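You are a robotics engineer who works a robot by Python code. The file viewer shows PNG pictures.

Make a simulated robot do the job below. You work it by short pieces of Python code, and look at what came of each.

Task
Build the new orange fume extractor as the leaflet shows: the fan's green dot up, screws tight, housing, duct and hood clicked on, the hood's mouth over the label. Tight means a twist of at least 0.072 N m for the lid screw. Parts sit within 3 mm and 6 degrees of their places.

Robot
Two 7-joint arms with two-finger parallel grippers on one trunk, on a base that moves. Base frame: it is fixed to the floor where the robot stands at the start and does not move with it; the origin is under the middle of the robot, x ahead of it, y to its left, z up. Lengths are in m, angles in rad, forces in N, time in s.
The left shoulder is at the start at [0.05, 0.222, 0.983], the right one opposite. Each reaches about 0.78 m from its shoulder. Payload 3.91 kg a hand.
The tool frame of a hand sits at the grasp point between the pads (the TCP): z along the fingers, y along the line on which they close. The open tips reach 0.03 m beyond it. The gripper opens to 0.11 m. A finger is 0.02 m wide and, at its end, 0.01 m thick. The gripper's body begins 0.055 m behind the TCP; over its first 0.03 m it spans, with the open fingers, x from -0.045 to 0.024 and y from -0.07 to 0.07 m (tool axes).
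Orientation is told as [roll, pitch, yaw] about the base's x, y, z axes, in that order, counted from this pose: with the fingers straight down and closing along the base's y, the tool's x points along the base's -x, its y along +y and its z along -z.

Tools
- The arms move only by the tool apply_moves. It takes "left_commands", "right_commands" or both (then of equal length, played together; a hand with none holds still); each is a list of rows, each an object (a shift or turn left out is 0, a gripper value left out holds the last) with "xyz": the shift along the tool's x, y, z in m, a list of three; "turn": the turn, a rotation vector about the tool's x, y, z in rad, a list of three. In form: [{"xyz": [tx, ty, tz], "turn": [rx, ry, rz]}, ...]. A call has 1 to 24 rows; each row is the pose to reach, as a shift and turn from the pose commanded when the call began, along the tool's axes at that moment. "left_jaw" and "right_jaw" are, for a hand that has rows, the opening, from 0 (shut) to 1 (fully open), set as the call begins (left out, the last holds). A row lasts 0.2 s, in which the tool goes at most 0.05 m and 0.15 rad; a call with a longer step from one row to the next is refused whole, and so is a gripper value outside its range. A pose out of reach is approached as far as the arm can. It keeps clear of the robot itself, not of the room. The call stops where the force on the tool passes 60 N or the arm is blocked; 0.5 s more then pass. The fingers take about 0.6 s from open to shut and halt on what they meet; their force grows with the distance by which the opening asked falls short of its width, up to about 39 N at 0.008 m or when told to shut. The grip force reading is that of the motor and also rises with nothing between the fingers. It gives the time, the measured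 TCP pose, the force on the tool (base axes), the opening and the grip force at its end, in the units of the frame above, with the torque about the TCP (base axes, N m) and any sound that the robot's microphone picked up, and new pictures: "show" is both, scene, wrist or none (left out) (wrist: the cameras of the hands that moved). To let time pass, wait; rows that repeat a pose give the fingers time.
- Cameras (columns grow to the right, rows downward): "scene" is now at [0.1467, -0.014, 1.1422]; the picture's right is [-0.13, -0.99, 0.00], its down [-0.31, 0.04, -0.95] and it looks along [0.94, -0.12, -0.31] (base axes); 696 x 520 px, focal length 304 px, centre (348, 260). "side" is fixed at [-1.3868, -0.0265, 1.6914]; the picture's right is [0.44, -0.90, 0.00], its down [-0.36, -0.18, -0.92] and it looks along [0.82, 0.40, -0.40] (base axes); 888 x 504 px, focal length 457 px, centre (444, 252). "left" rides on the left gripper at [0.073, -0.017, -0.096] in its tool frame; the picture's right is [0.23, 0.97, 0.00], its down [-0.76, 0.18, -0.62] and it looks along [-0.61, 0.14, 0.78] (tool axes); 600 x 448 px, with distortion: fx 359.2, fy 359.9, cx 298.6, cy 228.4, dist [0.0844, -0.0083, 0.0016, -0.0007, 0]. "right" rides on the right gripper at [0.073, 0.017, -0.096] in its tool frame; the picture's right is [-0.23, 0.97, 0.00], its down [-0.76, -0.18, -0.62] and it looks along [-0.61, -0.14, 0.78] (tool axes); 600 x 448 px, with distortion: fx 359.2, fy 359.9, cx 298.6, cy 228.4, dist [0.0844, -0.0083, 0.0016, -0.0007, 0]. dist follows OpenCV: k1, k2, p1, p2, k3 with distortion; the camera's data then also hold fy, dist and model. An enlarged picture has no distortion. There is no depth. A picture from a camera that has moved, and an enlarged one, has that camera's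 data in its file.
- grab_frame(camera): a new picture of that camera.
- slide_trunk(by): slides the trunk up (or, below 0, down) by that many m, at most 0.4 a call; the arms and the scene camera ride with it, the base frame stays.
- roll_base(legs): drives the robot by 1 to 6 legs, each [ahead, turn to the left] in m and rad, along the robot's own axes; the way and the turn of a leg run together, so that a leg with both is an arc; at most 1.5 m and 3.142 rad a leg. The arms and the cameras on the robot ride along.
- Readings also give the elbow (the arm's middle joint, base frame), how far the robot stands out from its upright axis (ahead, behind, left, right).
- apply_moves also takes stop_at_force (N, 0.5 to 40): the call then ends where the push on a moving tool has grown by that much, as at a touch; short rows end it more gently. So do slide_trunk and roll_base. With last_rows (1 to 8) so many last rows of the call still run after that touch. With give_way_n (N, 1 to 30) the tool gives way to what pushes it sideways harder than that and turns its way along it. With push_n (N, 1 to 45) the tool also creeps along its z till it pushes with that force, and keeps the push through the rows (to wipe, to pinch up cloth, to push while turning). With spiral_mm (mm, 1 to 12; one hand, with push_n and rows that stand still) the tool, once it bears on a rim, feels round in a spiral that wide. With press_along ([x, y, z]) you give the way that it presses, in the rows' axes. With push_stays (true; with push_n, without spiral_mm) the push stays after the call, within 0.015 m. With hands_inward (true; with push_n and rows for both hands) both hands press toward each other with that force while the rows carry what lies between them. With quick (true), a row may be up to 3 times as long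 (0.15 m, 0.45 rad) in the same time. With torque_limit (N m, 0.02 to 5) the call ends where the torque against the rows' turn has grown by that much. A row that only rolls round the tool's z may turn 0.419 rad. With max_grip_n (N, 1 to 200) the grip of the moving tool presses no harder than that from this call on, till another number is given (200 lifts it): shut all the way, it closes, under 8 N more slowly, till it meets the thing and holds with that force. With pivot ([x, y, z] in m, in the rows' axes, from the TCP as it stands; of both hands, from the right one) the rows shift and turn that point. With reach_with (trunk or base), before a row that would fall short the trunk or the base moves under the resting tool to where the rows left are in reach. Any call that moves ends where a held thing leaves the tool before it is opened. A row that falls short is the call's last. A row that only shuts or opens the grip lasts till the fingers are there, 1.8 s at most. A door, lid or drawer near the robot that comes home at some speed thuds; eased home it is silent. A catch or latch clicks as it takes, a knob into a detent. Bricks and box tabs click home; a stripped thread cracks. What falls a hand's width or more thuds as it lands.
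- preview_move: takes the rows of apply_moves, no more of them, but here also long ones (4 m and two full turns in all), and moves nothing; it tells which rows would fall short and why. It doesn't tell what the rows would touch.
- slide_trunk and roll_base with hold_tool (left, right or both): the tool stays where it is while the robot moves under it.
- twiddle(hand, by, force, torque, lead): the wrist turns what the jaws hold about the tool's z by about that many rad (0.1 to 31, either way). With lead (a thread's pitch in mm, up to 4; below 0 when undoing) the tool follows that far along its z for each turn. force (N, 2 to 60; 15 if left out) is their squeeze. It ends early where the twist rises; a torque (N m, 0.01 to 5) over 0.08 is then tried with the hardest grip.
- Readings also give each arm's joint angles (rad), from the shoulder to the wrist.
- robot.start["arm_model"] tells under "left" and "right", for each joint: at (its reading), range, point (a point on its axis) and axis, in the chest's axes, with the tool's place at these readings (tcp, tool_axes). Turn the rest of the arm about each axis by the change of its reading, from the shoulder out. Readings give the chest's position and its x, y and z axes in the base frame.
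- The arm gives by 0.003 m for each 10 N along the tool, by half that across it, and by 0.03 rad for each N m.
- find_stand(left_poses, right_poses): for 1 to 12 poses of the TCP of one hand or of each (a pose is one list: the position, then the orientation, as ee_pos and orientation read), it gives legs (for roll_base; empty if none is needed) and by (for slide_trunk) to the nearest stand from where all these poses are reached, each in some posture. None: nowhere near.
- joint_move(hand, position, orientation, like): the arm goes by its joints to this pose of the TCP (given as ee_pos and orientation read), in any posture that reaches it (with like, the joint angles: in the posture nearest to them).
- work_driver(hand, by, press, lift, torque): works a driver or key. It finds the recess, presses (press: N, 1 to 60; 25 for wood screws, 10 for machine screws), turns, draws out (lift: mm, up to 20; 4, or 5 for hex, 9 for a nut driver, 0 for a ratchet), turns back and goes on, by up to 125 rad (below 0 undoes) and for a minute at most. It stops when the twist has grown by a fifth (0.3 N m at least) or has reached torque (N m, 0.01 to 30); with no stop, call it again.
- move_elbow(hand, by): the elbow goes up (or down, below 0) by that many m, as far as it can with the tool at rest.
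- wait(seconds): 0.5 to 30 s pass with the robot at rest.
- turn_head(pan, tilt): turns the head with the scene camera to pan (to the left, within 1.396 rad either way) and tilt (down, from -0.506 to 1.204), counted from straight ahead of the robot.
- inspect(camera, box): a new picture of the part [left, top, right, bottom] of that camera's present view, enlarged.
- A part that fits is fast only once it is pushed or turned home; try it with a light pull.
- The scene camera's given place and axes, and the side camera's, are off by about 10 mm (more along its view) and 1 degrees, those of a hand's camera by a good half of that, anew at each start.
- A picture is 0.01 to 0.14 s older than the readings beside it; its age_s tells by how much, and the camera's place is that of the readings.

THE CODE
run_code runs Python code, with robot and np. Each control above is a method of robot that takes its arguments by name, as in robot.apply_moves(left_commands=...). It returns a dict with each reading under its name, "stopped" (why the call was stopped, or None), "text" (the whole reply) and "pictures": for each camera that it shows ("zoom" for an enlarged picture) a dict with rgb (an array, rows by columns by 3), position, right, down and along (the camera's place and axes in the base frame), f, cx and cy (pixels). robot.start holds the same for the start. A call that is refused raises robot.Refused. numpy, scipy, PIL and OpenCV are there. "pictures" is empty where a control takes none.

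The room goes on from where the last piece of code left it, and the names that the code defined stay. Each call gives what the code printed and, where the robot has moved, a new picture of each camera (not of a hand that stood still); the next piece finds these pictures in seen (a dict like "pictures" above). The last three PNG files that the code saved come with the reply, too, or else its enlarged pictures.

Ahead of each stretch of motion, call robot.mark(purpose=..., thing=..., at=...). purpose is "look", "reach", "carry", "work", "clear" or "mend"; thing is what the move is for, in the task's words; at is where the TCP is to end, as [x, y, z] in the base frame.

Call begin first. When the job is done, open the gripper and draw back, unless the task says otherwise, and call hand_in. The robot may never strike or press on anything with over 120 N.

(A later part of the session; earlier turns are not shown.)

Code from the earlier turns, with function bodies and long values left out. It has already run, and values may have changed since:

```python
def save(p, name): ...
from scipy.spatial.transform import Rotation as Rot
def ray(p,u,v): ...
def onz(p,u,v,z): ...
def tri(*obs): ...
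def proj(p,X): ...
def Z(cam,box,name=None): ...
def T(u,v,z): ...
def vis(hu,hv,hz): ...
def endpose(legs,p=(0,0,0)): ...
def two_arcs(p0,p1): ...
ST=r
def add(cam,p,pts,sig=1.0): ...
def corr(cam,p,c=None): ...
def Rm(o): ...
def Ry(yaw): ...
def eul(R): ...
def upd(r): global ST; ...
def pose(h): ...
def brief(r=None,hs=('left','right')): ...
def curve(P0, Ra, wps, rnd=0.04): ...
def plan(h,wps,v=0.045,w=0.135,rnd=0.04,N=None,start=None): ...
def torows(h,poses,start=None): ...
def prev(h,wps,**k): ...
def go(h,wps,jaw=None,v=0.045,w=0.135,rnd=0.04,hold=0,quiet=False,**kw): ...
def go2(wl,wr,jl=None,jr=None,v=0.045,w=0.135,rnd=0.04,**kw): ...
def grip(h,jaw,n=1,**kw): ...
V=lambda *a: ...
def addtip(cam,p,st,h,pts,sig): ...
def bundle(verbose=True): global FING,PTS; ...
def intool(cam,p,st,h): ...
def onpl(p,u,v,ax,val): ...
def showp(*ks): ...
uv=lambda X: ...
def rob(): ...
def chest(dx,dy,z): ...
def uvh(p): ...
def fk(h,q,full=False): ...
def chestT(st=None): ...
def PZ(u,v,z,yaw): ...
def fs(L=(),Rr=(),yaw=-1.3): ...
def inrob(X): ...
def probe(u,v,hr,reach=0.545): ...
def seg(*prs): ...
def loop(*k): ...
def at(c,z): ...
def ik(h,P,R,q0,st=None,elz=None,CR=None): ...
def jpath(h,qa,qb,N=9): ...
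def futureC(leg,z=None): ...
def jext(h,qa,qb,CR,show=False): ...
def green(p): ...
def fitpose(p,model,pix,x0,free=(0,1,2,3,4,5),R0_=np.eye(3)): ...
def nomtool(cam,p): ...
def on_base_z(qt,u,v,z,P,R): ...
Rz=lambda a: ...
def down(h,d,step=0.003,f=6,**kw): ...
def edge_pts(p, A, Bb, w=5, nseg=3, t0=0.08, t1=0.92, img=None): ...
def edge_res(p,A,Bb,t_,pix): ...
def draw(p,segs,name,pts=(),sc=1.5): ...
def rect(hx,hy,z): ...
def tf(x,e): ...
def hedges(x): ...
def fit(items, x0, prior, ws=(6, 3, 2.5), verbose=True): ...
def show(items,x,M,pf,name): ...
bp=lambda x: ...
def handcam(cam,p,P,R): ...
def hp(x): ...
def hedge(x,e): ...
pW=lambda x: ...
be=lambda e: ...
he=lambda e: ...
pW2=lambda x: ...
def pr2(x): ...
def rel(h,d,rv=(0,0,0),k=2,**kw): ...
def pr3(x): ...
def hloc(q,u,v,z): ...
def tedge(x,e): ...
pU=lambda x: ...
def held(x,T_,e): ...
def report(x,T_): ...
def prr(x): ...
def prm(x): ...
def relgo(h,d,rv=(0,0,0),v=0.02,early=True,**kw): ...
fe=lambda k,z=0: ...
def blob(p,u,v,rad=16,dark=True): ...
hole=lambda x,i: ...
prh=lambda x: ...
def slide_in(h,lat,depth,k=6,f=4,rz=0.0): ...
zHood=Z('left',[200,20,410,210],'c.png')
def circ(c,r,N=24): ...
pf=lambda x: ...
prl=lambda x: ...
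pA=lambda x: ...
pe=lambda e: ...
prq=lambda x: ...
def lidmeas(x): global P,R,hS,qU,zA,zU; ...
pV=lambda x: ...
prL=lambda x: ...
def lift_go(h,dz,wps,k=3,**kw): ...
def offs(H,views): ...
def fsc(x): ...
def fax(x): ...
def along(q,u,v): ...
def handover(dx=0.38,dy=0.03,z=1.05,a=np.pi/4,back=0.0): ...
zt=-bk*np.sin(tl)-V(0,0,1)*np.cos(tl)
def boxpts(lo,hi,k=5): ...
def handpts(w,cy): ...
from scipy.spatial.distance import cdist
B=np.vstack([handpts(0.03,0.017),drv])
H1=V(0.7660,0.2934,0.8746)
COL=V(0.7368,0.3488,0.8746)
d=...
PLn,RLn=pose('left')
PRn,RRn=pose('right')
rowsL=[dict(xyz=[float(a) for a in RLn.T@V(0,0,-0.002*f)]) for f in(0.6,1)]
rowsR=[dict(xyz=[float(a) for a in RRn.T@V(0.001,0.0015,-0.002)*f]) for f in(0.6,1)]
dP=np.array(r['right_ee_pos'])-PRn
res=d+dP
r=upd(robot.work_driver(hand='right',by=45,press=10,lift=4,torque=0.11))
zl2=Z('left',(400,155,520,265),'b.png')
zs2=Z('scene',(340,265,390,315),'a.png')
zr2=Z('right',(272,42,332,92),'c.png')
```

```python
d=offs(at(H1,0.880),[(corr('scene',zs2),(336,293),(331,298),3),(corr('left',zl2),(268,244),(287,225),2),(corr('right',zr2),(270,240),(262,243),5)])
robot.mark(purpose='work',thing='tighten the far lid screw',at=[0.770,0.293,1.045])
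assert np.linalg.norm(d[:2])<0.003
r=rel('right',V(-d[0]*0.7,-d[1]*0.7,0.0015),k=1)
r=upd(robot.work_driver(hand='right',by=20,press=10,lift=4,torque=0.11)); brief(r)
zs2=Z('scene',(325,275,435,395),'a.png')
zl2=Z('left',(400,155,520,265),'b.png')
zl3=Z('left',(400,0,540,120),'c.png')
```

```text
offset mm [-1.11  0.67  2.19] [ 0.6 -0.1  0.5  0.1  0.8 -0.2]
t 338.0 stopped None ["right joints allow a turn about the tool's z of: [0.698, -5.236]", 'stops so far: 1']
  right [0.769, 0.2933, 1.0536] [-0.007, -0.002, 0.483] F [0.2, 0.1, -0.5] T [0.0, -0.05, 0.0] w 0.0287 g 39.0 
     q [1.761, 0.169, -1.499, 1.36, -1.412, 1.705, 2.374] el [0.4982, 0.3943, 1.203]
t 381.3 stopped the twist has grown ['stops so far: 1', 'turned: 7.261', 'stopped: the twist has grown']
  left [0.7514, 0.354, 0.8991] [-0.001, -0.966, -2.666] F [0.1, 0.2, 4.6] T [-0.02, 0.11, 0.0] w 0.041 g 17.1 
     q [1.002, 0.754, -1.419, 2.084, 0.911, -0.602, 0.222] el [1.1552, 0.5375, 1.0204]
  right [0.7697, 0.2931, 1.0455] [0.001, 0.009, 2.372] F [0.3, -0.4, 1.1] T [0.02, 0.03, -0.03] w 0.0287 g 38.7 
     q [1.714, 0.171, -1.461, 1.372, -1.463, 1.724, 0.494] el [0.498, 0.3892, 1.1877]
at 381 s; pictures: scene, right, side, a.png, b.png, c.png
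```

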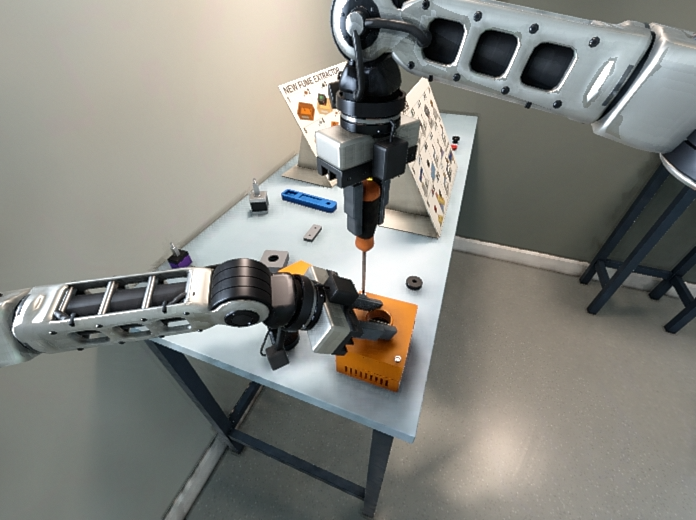

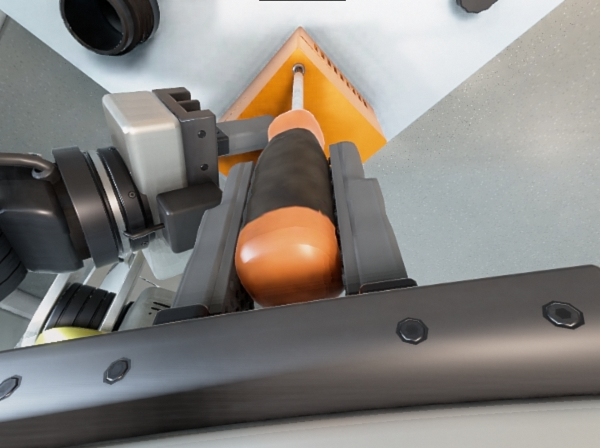

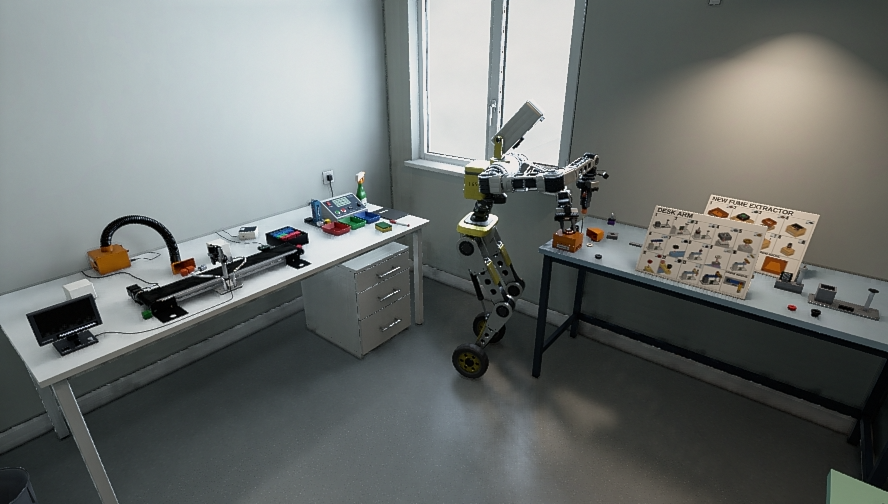

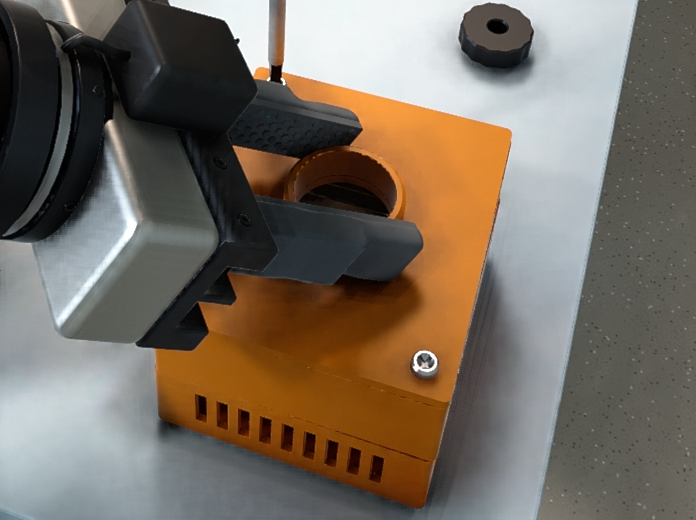

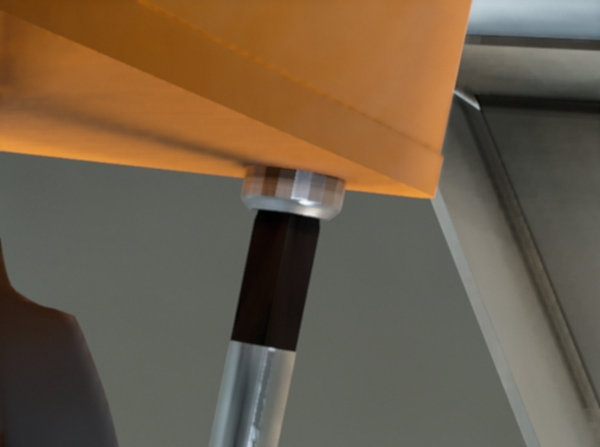

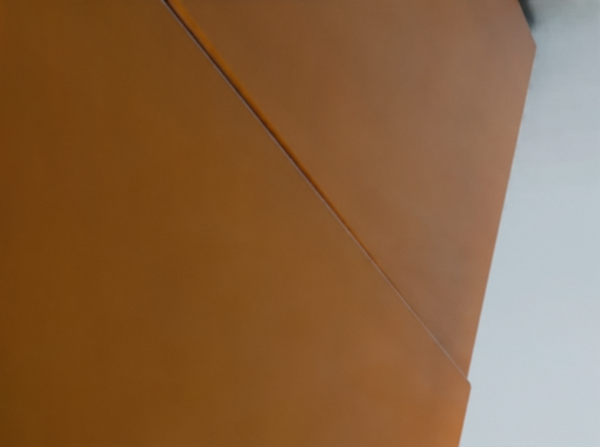

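```python
zl2=Z('left',(60,100,180,210),'a.png')
zr3=Z('right',(40,0,180,80),'b.png')
save(zHood,'c.png')
RH=Rm([0.788,-0.003,-1.484])
pr_=robot.grab_frame(camera='right')['pictures']['right']
for P in (V(0.48,0.33,1.02),V(0.50,0.30,1.03),V(0.50,0.27,1.05)):
    q=handcam('right',pr_,P,RH); print(P,[proj(q,at(COL,z)).round() for z in(0.875,0.93,0.97)],q['position'].round(3),(P+RH@V(0,0,.169)).round(3), ik('right',P,RH,[1.892, 0.771, -1.52, 1.96, -0.953, 0.998, -1.993])[0].round(2))
DU=V(0.8969,0.3469,0.8625)
for yw in(-1.8,-2.1,-2.4):
    for P in (at(DU,0.85),at(COL,0.93)):
        q,e=ik('left',P,Ry(yw),ST['left_joint angles']); print(yw,q.round(2),round(e,3),uv(chestT()[0]+chestT()[1]@fk('left',q,True)[2][3]))
```

```text
[0.48 0.33 1.02] [array([388.,   8.]), array([446.,   3.]), array([499.,  -2.])] [0.417 0.4   1.104] [0.599 0.34  0.901] [ 1.66  1.37 -1.63  1.78 -0.81  1.3  -2.84]
[0.5  0.3  1.03] [array([363., -28.]), array([423., -38.]), array([478., -48.])] [0.437 0.37  1.114] [0.619 0.31  0.911] [ 1.64  1.25 -1.59  1.68 -0.81  1.31 -2.8 ]
[0.5  0.27 1.05] [array([342., -72.]), array([400., -88.]), array([ 455., -104.])] [0.437 0.34  1.134] [0.619 0.28  0.931] [ 1.65  1.15 -1.55  1.53 -0.8   1.38 -2.81]
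-1.8 [ 1.24  0.67 -1.5   1.82  1.29 -1.5   0.84] 0.0 (0.988, 0.758, 1.065)
-1.8 [ 1.42  0.2  -1.48  1.64  1.43 -1.64  1.12] 0.0 (0.882, 0.659, 1.102)
-2.1 [ 1.26  0.67 -1.53  1.82  1.3  -1.49  0.55] 0.0 (0.988, 0.757, 1.069)
-2.1 [ 1.43  0.2  -1.49  1.64  1.44 -1.63  0.82] 0.0 (0.882, 0.659, 1.104)
-2.4 [ 1.28  0.67 -1.55  1.82  1.31 -1.47  0.25] 0.0 (0.989, 0.756, 1.073)
-2.4 [ 1.44  0.2  -1.5   1.64  1.45 -1.62  0.53] 0.0 (0.882, 0.658, 1.107)
at 381 s; pictures: a.png, b.png, c.png
```

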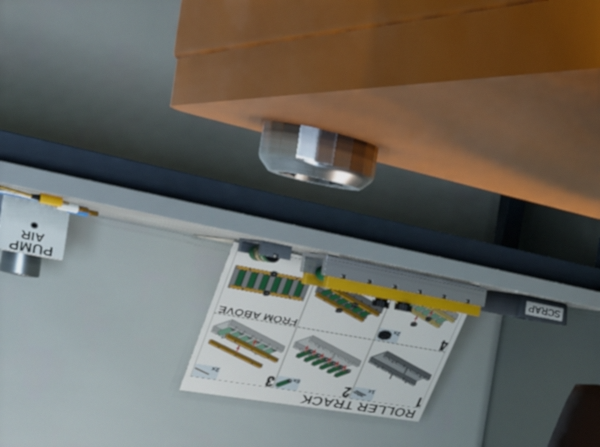

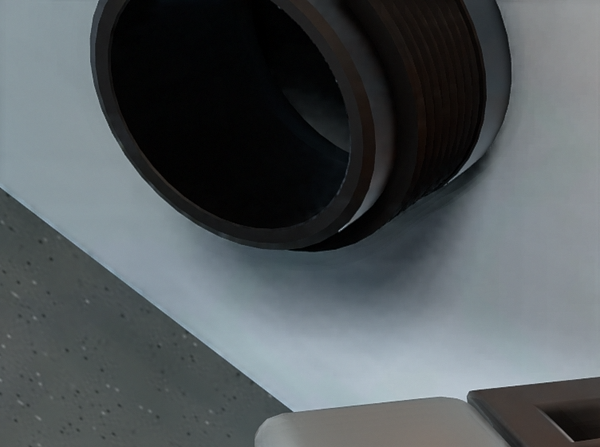

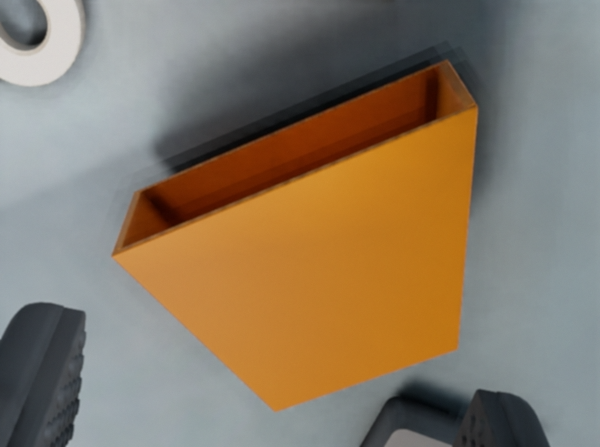

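```python
PLn,RLn=pose('left');PRn,RRn=pose('right')
RPK=RH@Rz(0.35); PPK=V(0.50,0.43,1.04)
q=handcam('right',pr_,PPK,RPK); print([proj(q,at(COL,z)).round() for z in(0.875,0.93,0.97)],q['position'].round(3),(PPK+RPK@V(0,0,.169)).round(3), ik('right',PPK,RPK,[1.892, 0.771, -1.52, 1.96, -0.953, 0.998, -1.993])[0].round(2))
from scipy.spatial.transform import Slerp
def rint(Ra,Rb,f): return Ra@Rot.from_rotvec(Rot.from_matrix(Ra.T@Rb).as_rotvec()*f).as_matrix()
print(Rot.from_matrix(RRn.T@RPK).as_rotvec())
wr=[(PRn+V(0,0,0.04),RRn),(V(0.66,0.31,1.10),rint(RRn,RPK,0.4)),(PPK,RPK)]
YD=-1.81
wl=[(PLn+V(0,0,0.001),RLn),(PLn-zt*0.035+V(0,0,0.015),RLn),(at(DU,0.95),Ry(YD)),(at(DU,0.915),Ry(YD))]
N=max(len(plan('right',wr)),len(plan('left',wl))); print(N,len(plan('left',wl)))
pr2=plan('right',wr,N=N,rnd=0.03); pl2=[(PLn,RLn)]*2+plan('left',wl[1:],N=N-2)
A=handpts(0.07,-0.017)
print([round(float(cdist(A@a[1].T+a[0],B@b[1].T+b[0]).min()),3) for a,b in zip(pl2,pr2)])
print([(b[0]+b[1]@V(0,0,.169)).round(3) for b in pr2])
print([round(float((A@a[1].T+a[0])[:,2].min()),3) for a in pl2])
print(robot.preview_move(left_commands=torows('left',pl2),right_commands=torows('right',pr2))['text'])
```

```text
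[array([390.,  96.]), array([439.,  88.]), array([483.,  80.])] [0.455 0.49  1.141] [0.619 0.44  0.921] [ 1.77  1.64 -1.65  2.19 -0.83  1.27 -2.31]
[-0.1645  0.9204 -1.951 ]
18 12
[0.009, 0.019, 0.024, 0.04, 0.063, 0.082, 0.1, 0.104, 0.104, 0.105, 0.111, 0.122, 0.138, 0.159, 0.184, 0.207, 0.22, 0.224]
[array([0.771, 0.292, 0.899]), array([0.761, 0.287, 0.918]), array([0.751, 0.283, 0.922]), array([0.741, 0.28 , 0.926]), array([0.733, 0.278, 0.93 ]), array([0.724, 0.277, 0.935]), array([0.716, 0.279, 0.938]), array([0.709, 0.285, 0.94 ]), array([0.701, 0.295, 0.939]), array([0.694, 0.309, 0.936]), array([0.686, 0.324, 0.934]), array([0.677, 0.34 , 0.932]), array([0.668, 0.357, 0.93 ]), array([0.658, 0.376, 0.928]), array([0.647, 0.395, 0.926]), array([0.635, 0.415, 0.924]), array([0.625, 0.432, 0.922]), array([0.619, 0.44 , 0.921])]
[0.861, 0.861, 0.874, 0.896, 0.904, 0.905, 0.905, 0.905, 0.905, 0.906, 0.907, 0.908, 0.91, 0.911, 0.913, 0.912, 0.898, 0.885]
every row is in reach
at 381 s; pictures: scene, side
```

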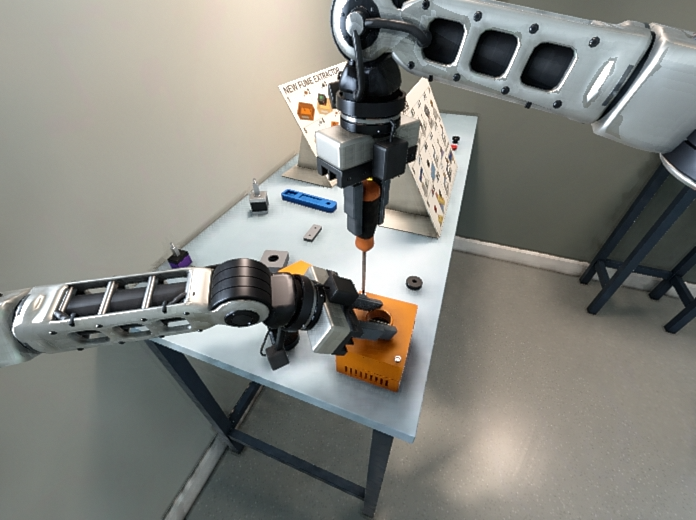

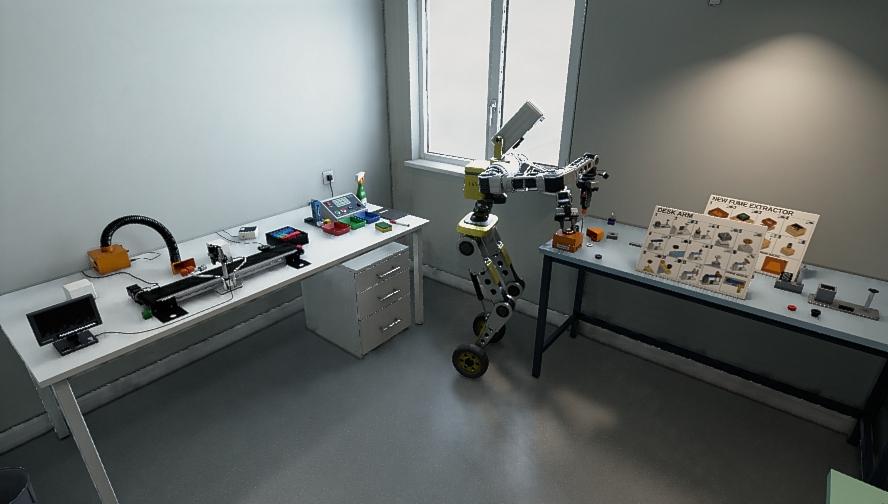

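```python
up=V(0,0,0.003)
pr3=[(PRn+V(0,0,0.008),RRn)]+pr2
pl3=[(PLn+up*0.8,RLn)]*3+[(p+up,R) for p,R in plan('left',wl[1:],N=N-2)]
robot.mark(purpose='reach',thing='duct (screwdriver drawn aside)',at=[float(a) for a in at(DU,0.915)])
r=upd(robot.apply_moves(left_commands=torows('left',pl3),right_commands=torows('right',pr3),left_jaw=0.64)); brief(r)
zl=Z('left',(170,20,430,215),'a.png')
zs=Z('scene',(240,270,440,400),'b.png')
zr=Z('right',(340,40,480,160),'c.png')
```

```text
t 385.5 stopped None ["left joints allow a turn about the tool's z of: [3.84, -2.094]", "right joints allow a turn about the tool's z of: [5.236, -0.524]", 'stops so far: 1']
  left [0.898, 0.3461, 0.9181] [0.011, 0.007, -1.805] F [0.5, 0.1, -0.4] T [0.03, 0.02, -0.01] w 0.07 g 0.0 
     q [1.361, 0.684, -1.429, 1.873, 1.417, -1.637, 0.857] el [1.1429, 0.4932, 1.0982]
  right [0.4992, 0.4293, 1.0373] [0.761, 0.242, -1.732] F [-0.2, -0.7, -0.9] T [-0.01, 0.05, -0.02] w 0.0287 g 39.0 
     q [1.15, 1.644, -1.058, 2.189, -0.792, 1.236, -2.353] el [0.2125, 0.66, 1.1551]
at 386 s; pictures: scene, right, left, side, a.png, b.png, c.png
```

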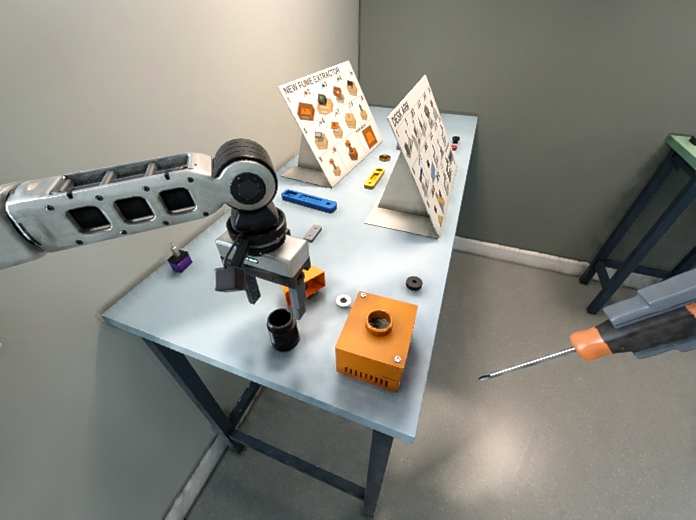

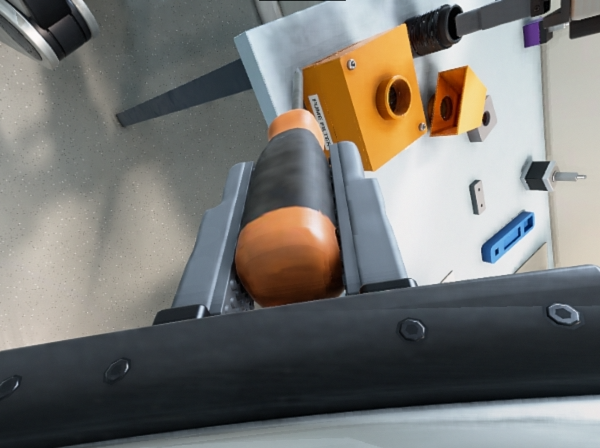

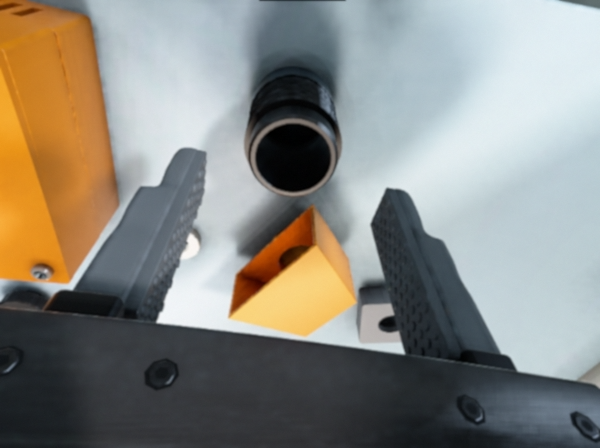

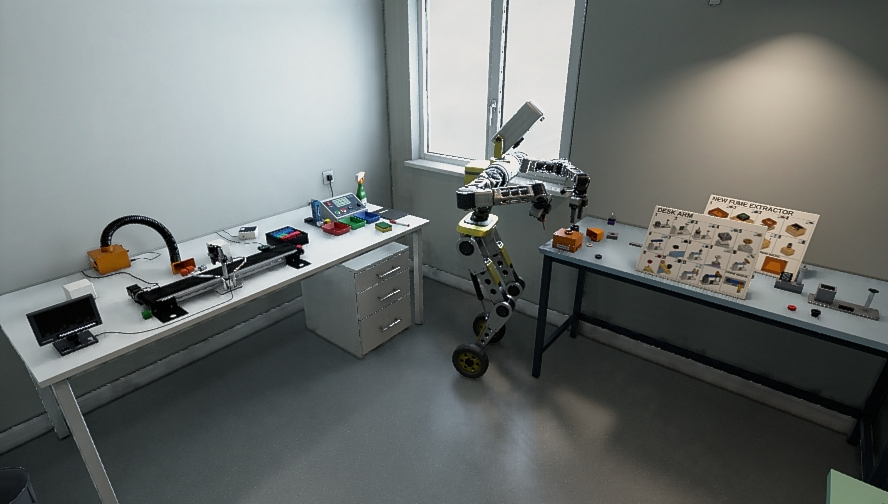

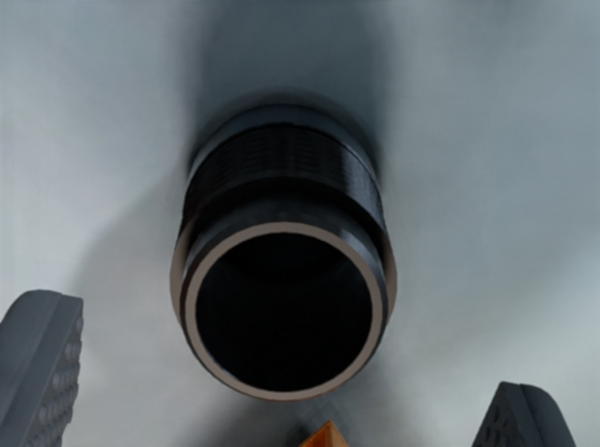

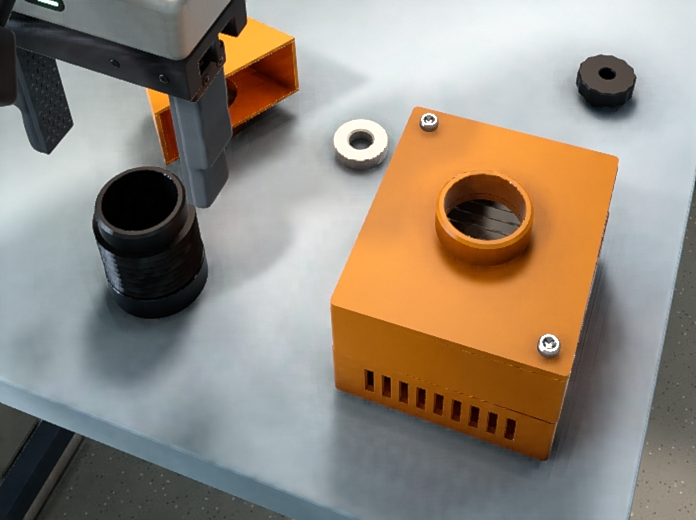

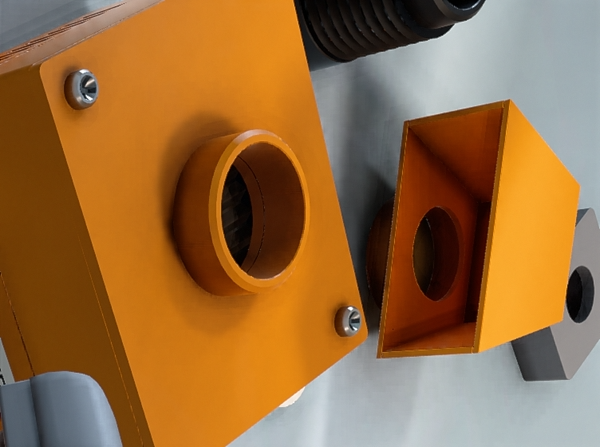

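```python
def cfit(pts):
    pts=np.array(pts)[:,:2]; A_=np.c_[2*pts,np.ones(len(pts))]; s=np.linalg.lstsq(A_,(pts**2).sum(1),rcond=None)[0]; c=s[:2]; rr=np.sqrt(s[2]+c@c); return c.round(4),round(rr,4),((np.linalg.norm(pts-c,axis=1)-rr)*1000).round(1)
ql_=corr('left',zl); qs=corr('scene',zs); qr=corr('right',zr)
inn=[(196,310),(372,313),(284,233),(284,391),(222,255),(347,257),(222,368),(346,370)]
for z in(0.858,0.860,0.862): print(z,cfit([onz(ql_,*a,z) for a in inn]))
print('bottom',cfit([onz(ql_,*a,0.801) for a in [(286,103),(240,113),(205,143),(335,115),(368,145),(190,175),(382,180)]]))
print('scene top',cfit([onz(qs,*a,0.8625) for a in [(101,205),(181,195),(140,170),(141,232),(113,180),(168,220)]]))
print('scene bot',cfit([onz(qs,*a,0.802) for a in [(155,318),(125,309),(190,302),(207,275)]]))
print('collar scene',cfit([onz(qs,*a,0.8886) for a in [(444,205),(525,207),(485,174),(484,240),(457,181),(514,230),(455,229),(514,183)]]))
print('collar right',cfit([onz(qr,*a,0.8886) for a in [(220,210),(305,208),(258,143),(263,279),(232,160),(292,260),(233,260),(290,160)]]))
zh=Z('left',(210,190,380,345),'a.png'); zh2=Z('right',(420,55,500,145),'b.png'); zd=Z('scene',(255,295,315,355),'c.png')
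STD=ST
```

```text
0.858 (array([0.8981, 0.3437]), np.float64(0.0182), array([ 0. , -0. , -0.1, -0.1,  0.1, -0.1, -0.1,  0.2]))
0.86 (array([0.8981, 0.3447]), np.float64(0.018), array([ 0. , -0. , -0.1, -0.1,  0.1, -0.1, -0. ,  0.2]))
0.862 (array([0.8981, 0.3458]), np.float64(0.0178), array([ 0. , -0. , -0.1, -0.1,  0.1, -0.1, -0. ,  0.2]))
bottom (array([0.8987, 0.3455]), np.float64(0.0256), array([-0.2,  0. ,  0. ,  0.1,  0.1,  0. , -0.1]))
scene top (array([0.8955, 0.3483]), np.float64(0.0184), array([-0.3,  0.2, -0.5, -0.1,  0.6,  0. ]))
scene bot (array([0.8955, 0.3487]), np.float64(0.0238), array([ 0.4, -0.2, -0.5,  0.2]))
collar scene (array([0.7378, 0.3484]), np.float64(0.0176), array([-0.2, -0.3, -0.3,  0.2, -0.2, -0.5,  0.4,  0.8]))
collar right (array([0.7351, 0.3479]), np.float64(0.0175), array([-0.1,  0.2, -0.2, -0.1,  0.4,  0.1, -0.1, -0.2]))
at 386 s; pictures: a.png, b.png, c.png
```

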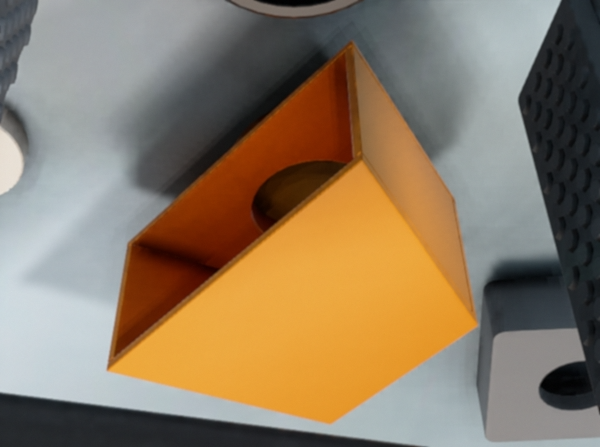

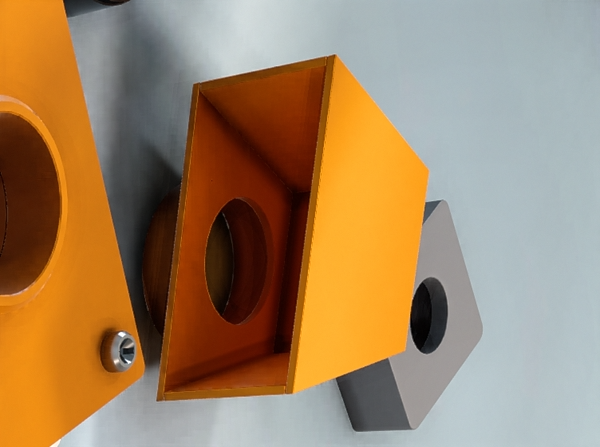

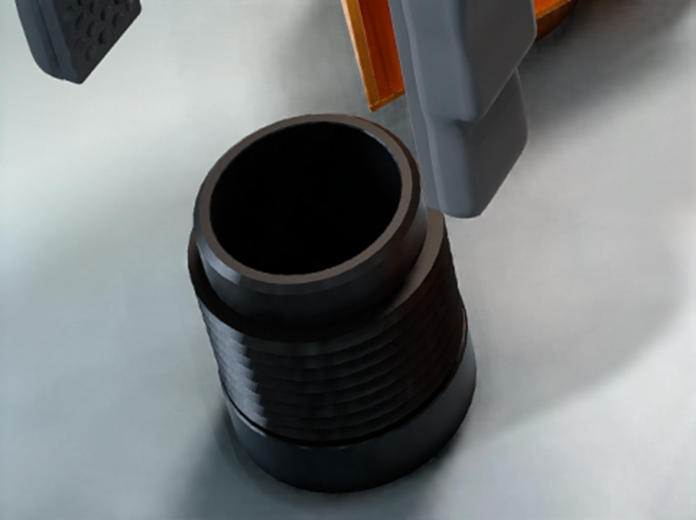

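```python
PG=V(0.8983,0.3455,0.848)
robot.mark(purpose='reach',thing='duct',at=[float(a) for a in PG])
r=go('left',[(at(PG,0.895),Ry(YD)),(PG,Ry(YD))],v=0.022,rnd=0.01)
zl=Z('left',(170,120,430,315),'a.png')
```

```text
t 386.9 stopped None ["left joints allow a turn about the tool's z of: [3.84, -2.269]", 'stops so far: 1']
  left [0.8967, 0.3463, 0.8472] [-0.006, 0.001, -1.814] F [0.3, 0.5, 0.6] T [0.01, -0.01, 0.0] w 0.07 g 0.0 
     q [1.229, 0.675, -1.491, 1.812, 1.285, -1.501, 0.813] el [1.1395, 0.5029, 1.0627]
at 387 s; pictures: scene, left, side, a.png
```

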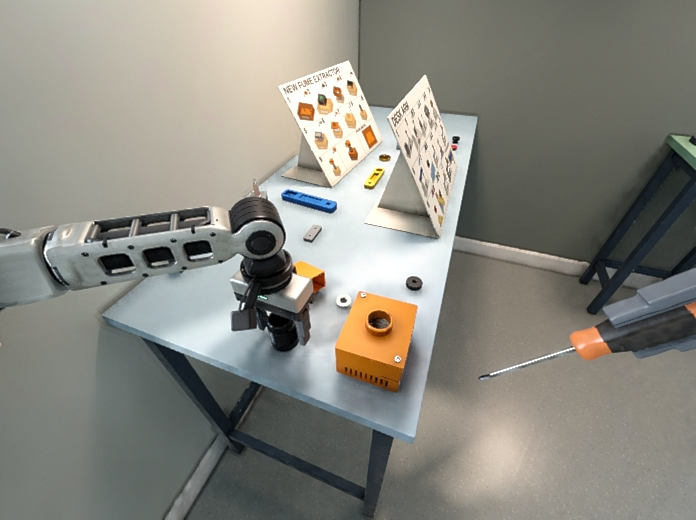

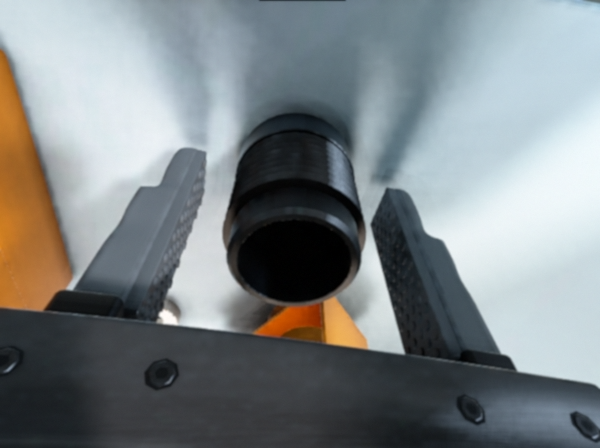

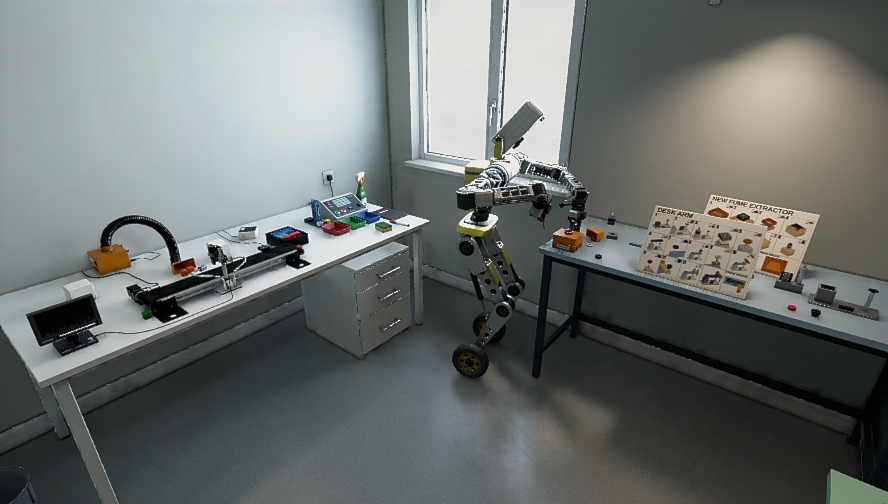

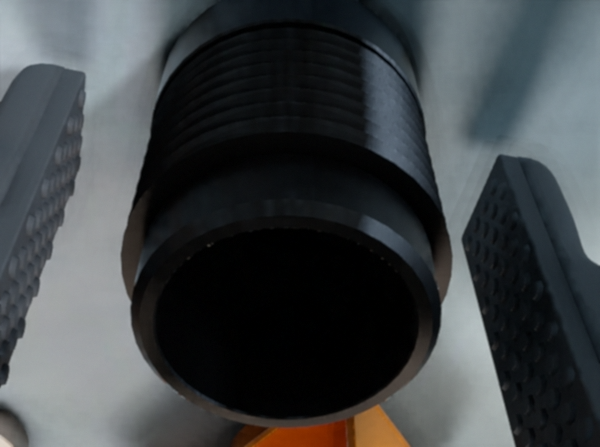

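```python
r=grip('left',0.0,max_grip_n=28)
PLn,RLn=pose('left'); PDG=(PLn,RLn)
assert 0.044<ST['left_grip_width']<0.053, ST['left_grip_width']
CT=V(0.7388,0.3458,0.9415)
robot.mark(purpose='carry',thing='duct',at=[0.7388,0.3458,0.920])
r=go('left',[(at(PLn,0.957),RLn),(at(CT,0.957),RLn),(CT,RLn)],v=0.036,rnd=0.035)
zs=Z('scene',(350,285,410,345),'a.png')
zr=Z('right',(365,55,465,140),'b.png')
zl=Z('left',(170,50,430,245),'c.png')
```

```text
t 388.4 stopped None ["left joints allow a turn about the tool's z of: [3.84, -2.269]", 'stops so far: 1']
  left [0.8967, 0.3461, 0.8477] [-0.006, 0.001, -1.814] F [0.0, 0.4, 0.5] T [0.0, 0.01, -0.02] w 0.0463 g 23.6 
     q [1.229, 0.675, -1.489, 1.812, 1.286, -1.503, 0.812] el [1.1395, 0.5029, 1.0627]
t 390.6 stopped None ["left joints allow a turn about the tool's z of: [4.014, -1.92]", 'stops so far: 1']
  left [0.7385, 0.3453, 0.9439] [-0.006, -0.001, -1.814] F [-0.5, 0.4, -0.5] T [-0.02, 0.0, 0.0] w 0.0463 g 23.7 
     q [1.422, 0.202, -1.438, 1.634, 1.433, -1.676, 1.091] el [1.0155, 0.4331, 1.1027]
at 391 s; pictures: scene, left, side, a.png, b.png, c.png
```

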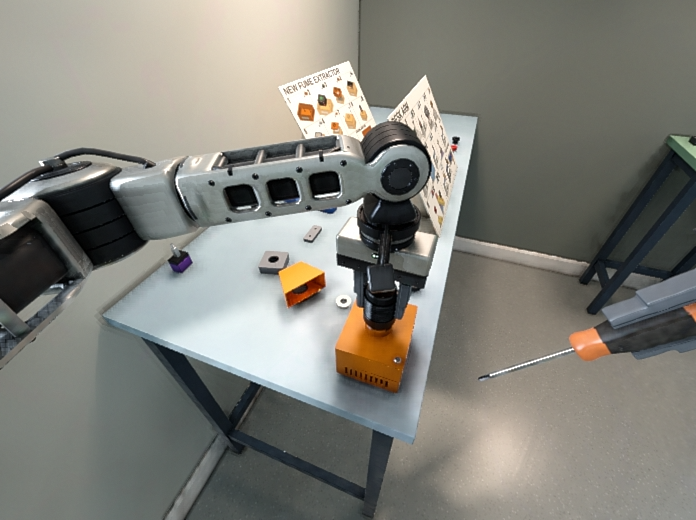

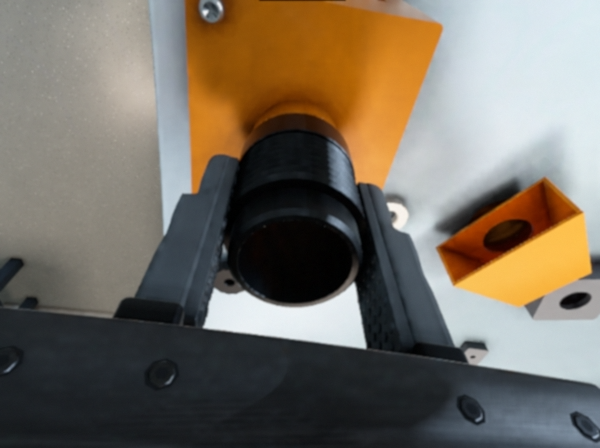

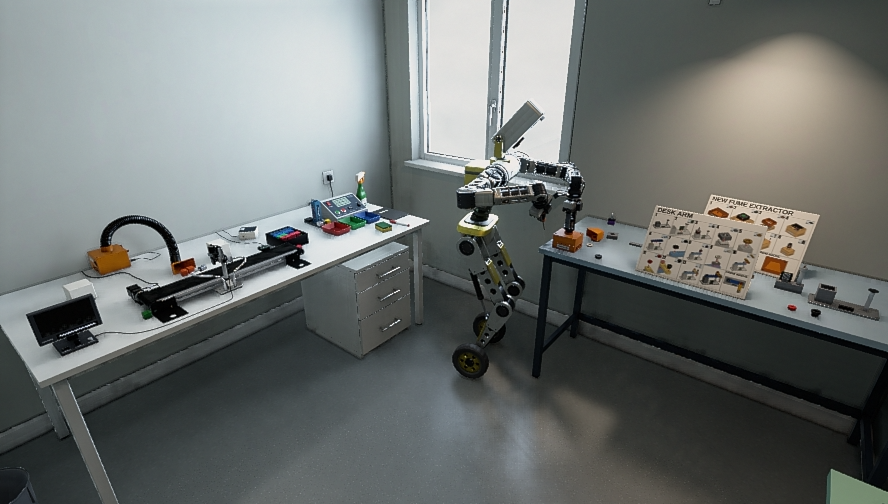

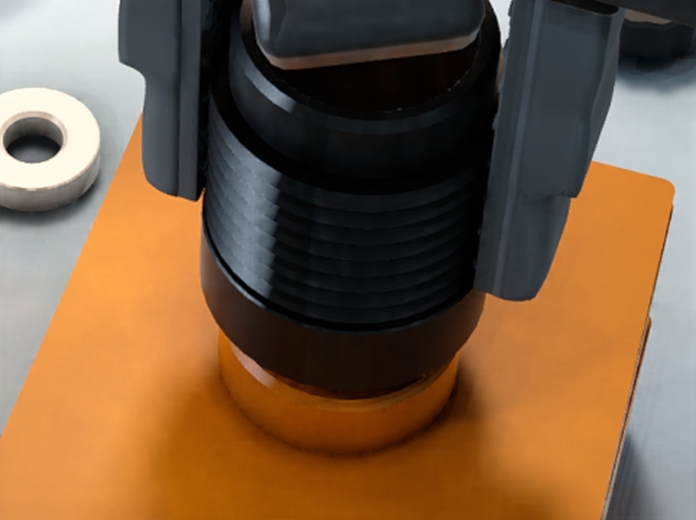

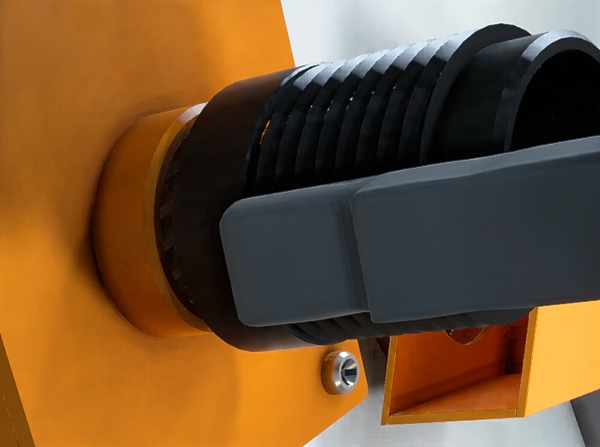

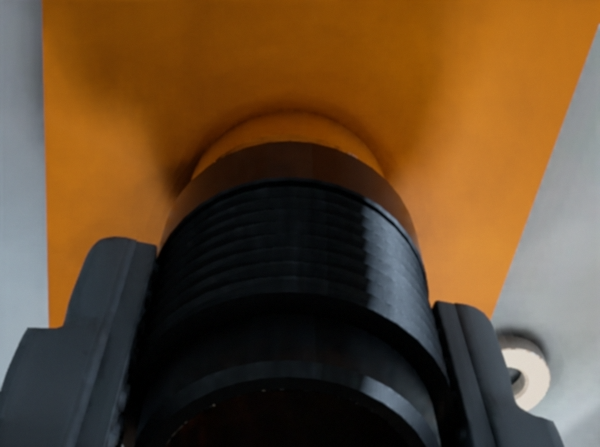

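```python
def axis2(obs):
    # obs: (cam, px_edge1, px_edge2) of a vertical cylinder
    A_=[];b_=[];hw=[]
    for q,a,b in obs:
        o,d1=ray(q,*a); _,d2=ray(q,*b); d1=d1[:2]/np.linalg.norm(d1[:2]); d2=d2[:2]/np.linalg.norm(d2[:2]); m=(d1+d2); m/=np.linalg.norm(m); nn=np.array([-m[1],m[0]])
        A_.append(nn); b_.append(nn@o[:2]); hw.append((o[:2],np.arccos(d1@d2)/2))
    c=np.linalg.lstsq(np.array(A_),np.array(b_),rcond=None)[0]
    return c,[round(float(np.linalg.norm(c-o)*np.sin(h)),4) for o,h in hw]
qs=corr('scene',zs);qr=corr('right',zr)
c1=axis2([(qs,(218.5,360),(459,375)),(qr,(165,111),(175,337))]); c2=axis2([(qs,(201,262),(485,296)),(qr,(265,75),(270,351))])
print(c1,c2,(c2[0]-c1[0])*1000)
ql_=corr('left',zl)
print(cfit([onz(ql_,*a,0.8735) for a in [(289,112),(245,121),(210,147),(335,122),(366,146),(383,175),(193,176)]]))
print(cfit([onz(ql_,*a,0.8975) for a in [(292,141),(240,150),(195,179),(345,152),(388,183),(412,222),(168,220)]]))
```

```text
(array([0.7372, 0.3468]), [0.0213, 0.0211]) (array([0.7379, 0.3454]), [0.0245, 0.0246]) [ 0.7676 -1.4455]
(array([0.7409, 0.3465]), np.float64(0.0212), array([-0. , -0. , -0. ,  0.1,  0. , -0.1,  0.1]))
(array([0.7413, 0.347 ]), np.float64(0.0241), array([ 0. , -0. , -0.1,  0.1, -0.1,  0. ,  0.1]))
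at 391 s; pictures: none, as the robot has not moved
```

```python
robot.mark(purpose='work',thing='press the duct on',at=[0.738,0.3463,0.920])
r=slide_in('left',(-0.0005,0.0010),0.027,k=8,f=9)
zs=Z('scene',(350,285,410,345),'a.png')
zr=Z('right',(365,55,465,140),'b.png')
```

```text
t 393.1 stopped stopped in row 9 (left hand): the force on the tool changed by as much as was asked; the commanded pose now lies on the row's line, as far along as the tool got ["left joints allow a turn about the tool's z of: [4.014, -1.92]", 'heard: snap', 'stops so far: 1', "stopped in row 9 (left hand): the force on the tool changed by as much as was asked; the commanded pose now lies on the row's line, as far along as the tool got"]
  left [0.7388, 0.3465, 0.9217] [-0.006, -0.001, -1.814] F [-0.2, -0.3, 1.1] T [0.03, -0.05, 0.0] w 0.0463 g 23.4 
     q [1.384, 0.204, -1.463, 1.632, 1.395, -1.646, 1.087] el [1.0164, 0.4322, 1.0944]
at 393 s; pictures: scene, left, side, a.png, b.png
```

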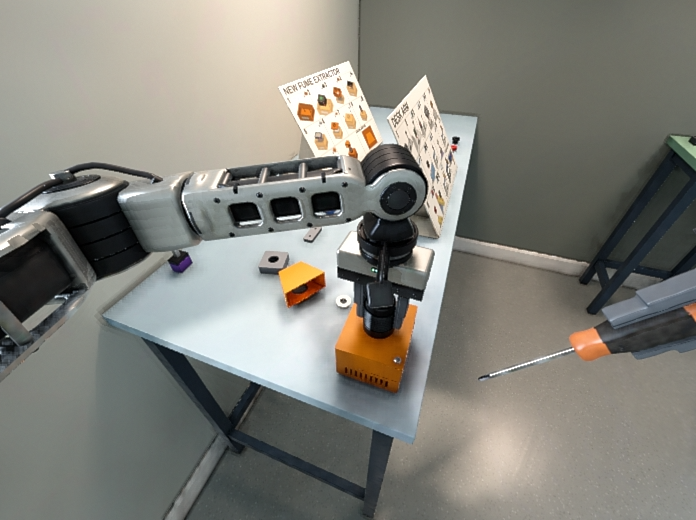

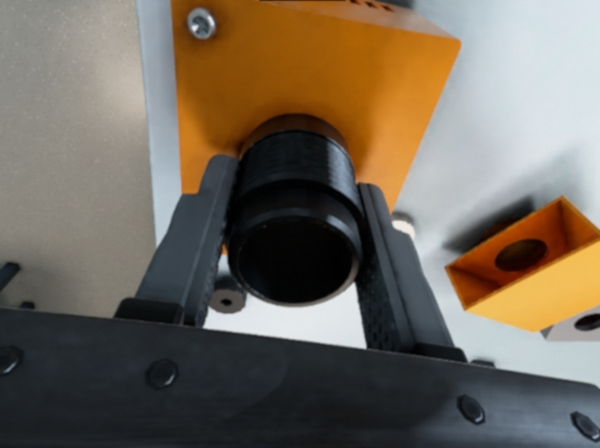

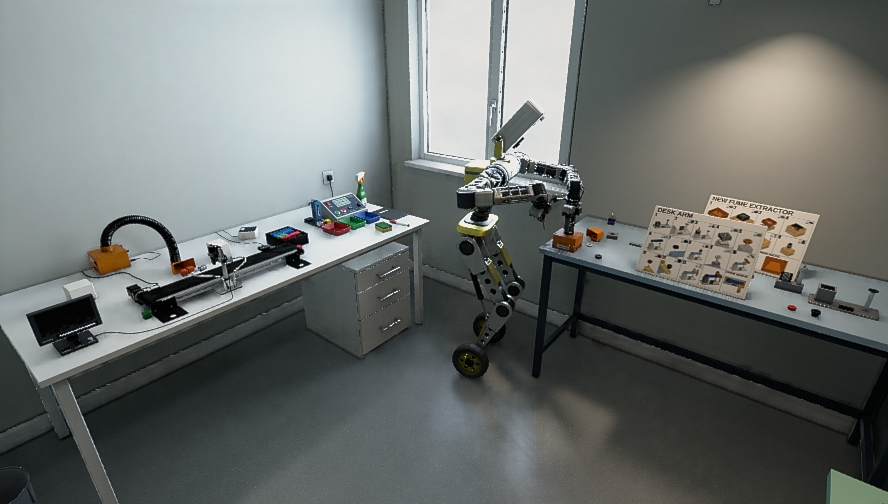

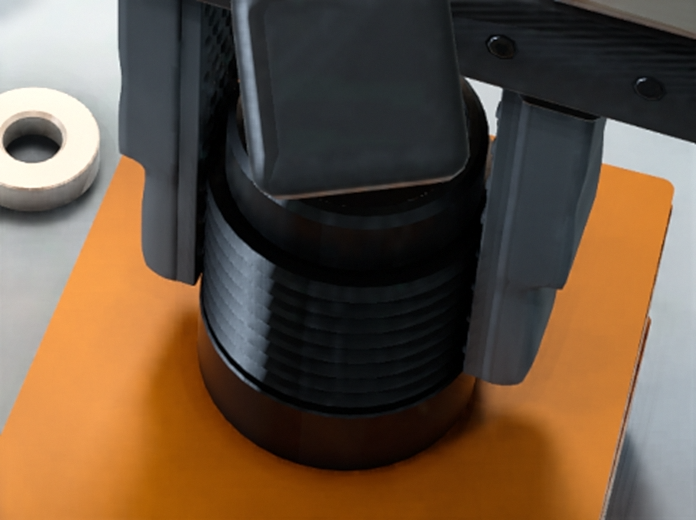

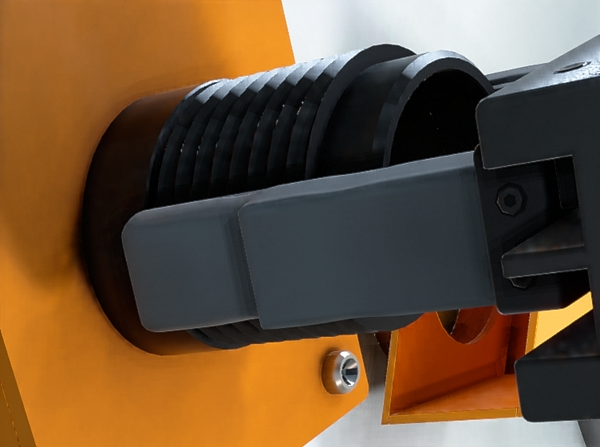

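```python
zs0=Z('scene',(325,320,425,395))
robot.mark(purpose='work',thing='light pull on the duct',at=[0.7388,0.3465,0.925])
r=rel('left',V(0,0,0.004),k=2,stop_at_force=6)
zs=Z('scene',(325,320,425,395),'a.png'); save(zs0,'b.png')
zr=Z('right',(295,35,435,180),'c.png')
```

```text
t 393.8 stopped None ["left joints allow a turn about the tool's z of: [4.014, -1.92]", 'stops so far: 1']
  left [0.7389, 0.3471, 0.9234] [-0.006, 0.003, -1.814] F [0.0, 0.4, -3.9] T [0.01, -0.01, -0.03] w 0.0463 g 23.3 
     q [1.388, 0.206, -1.459, 1.635, 1.4, -1.649, 1.091] el [1.0171, 0.4346, 1.0928]
at 394 s; pictures: scene, side, a.png, b.png, c.png
```

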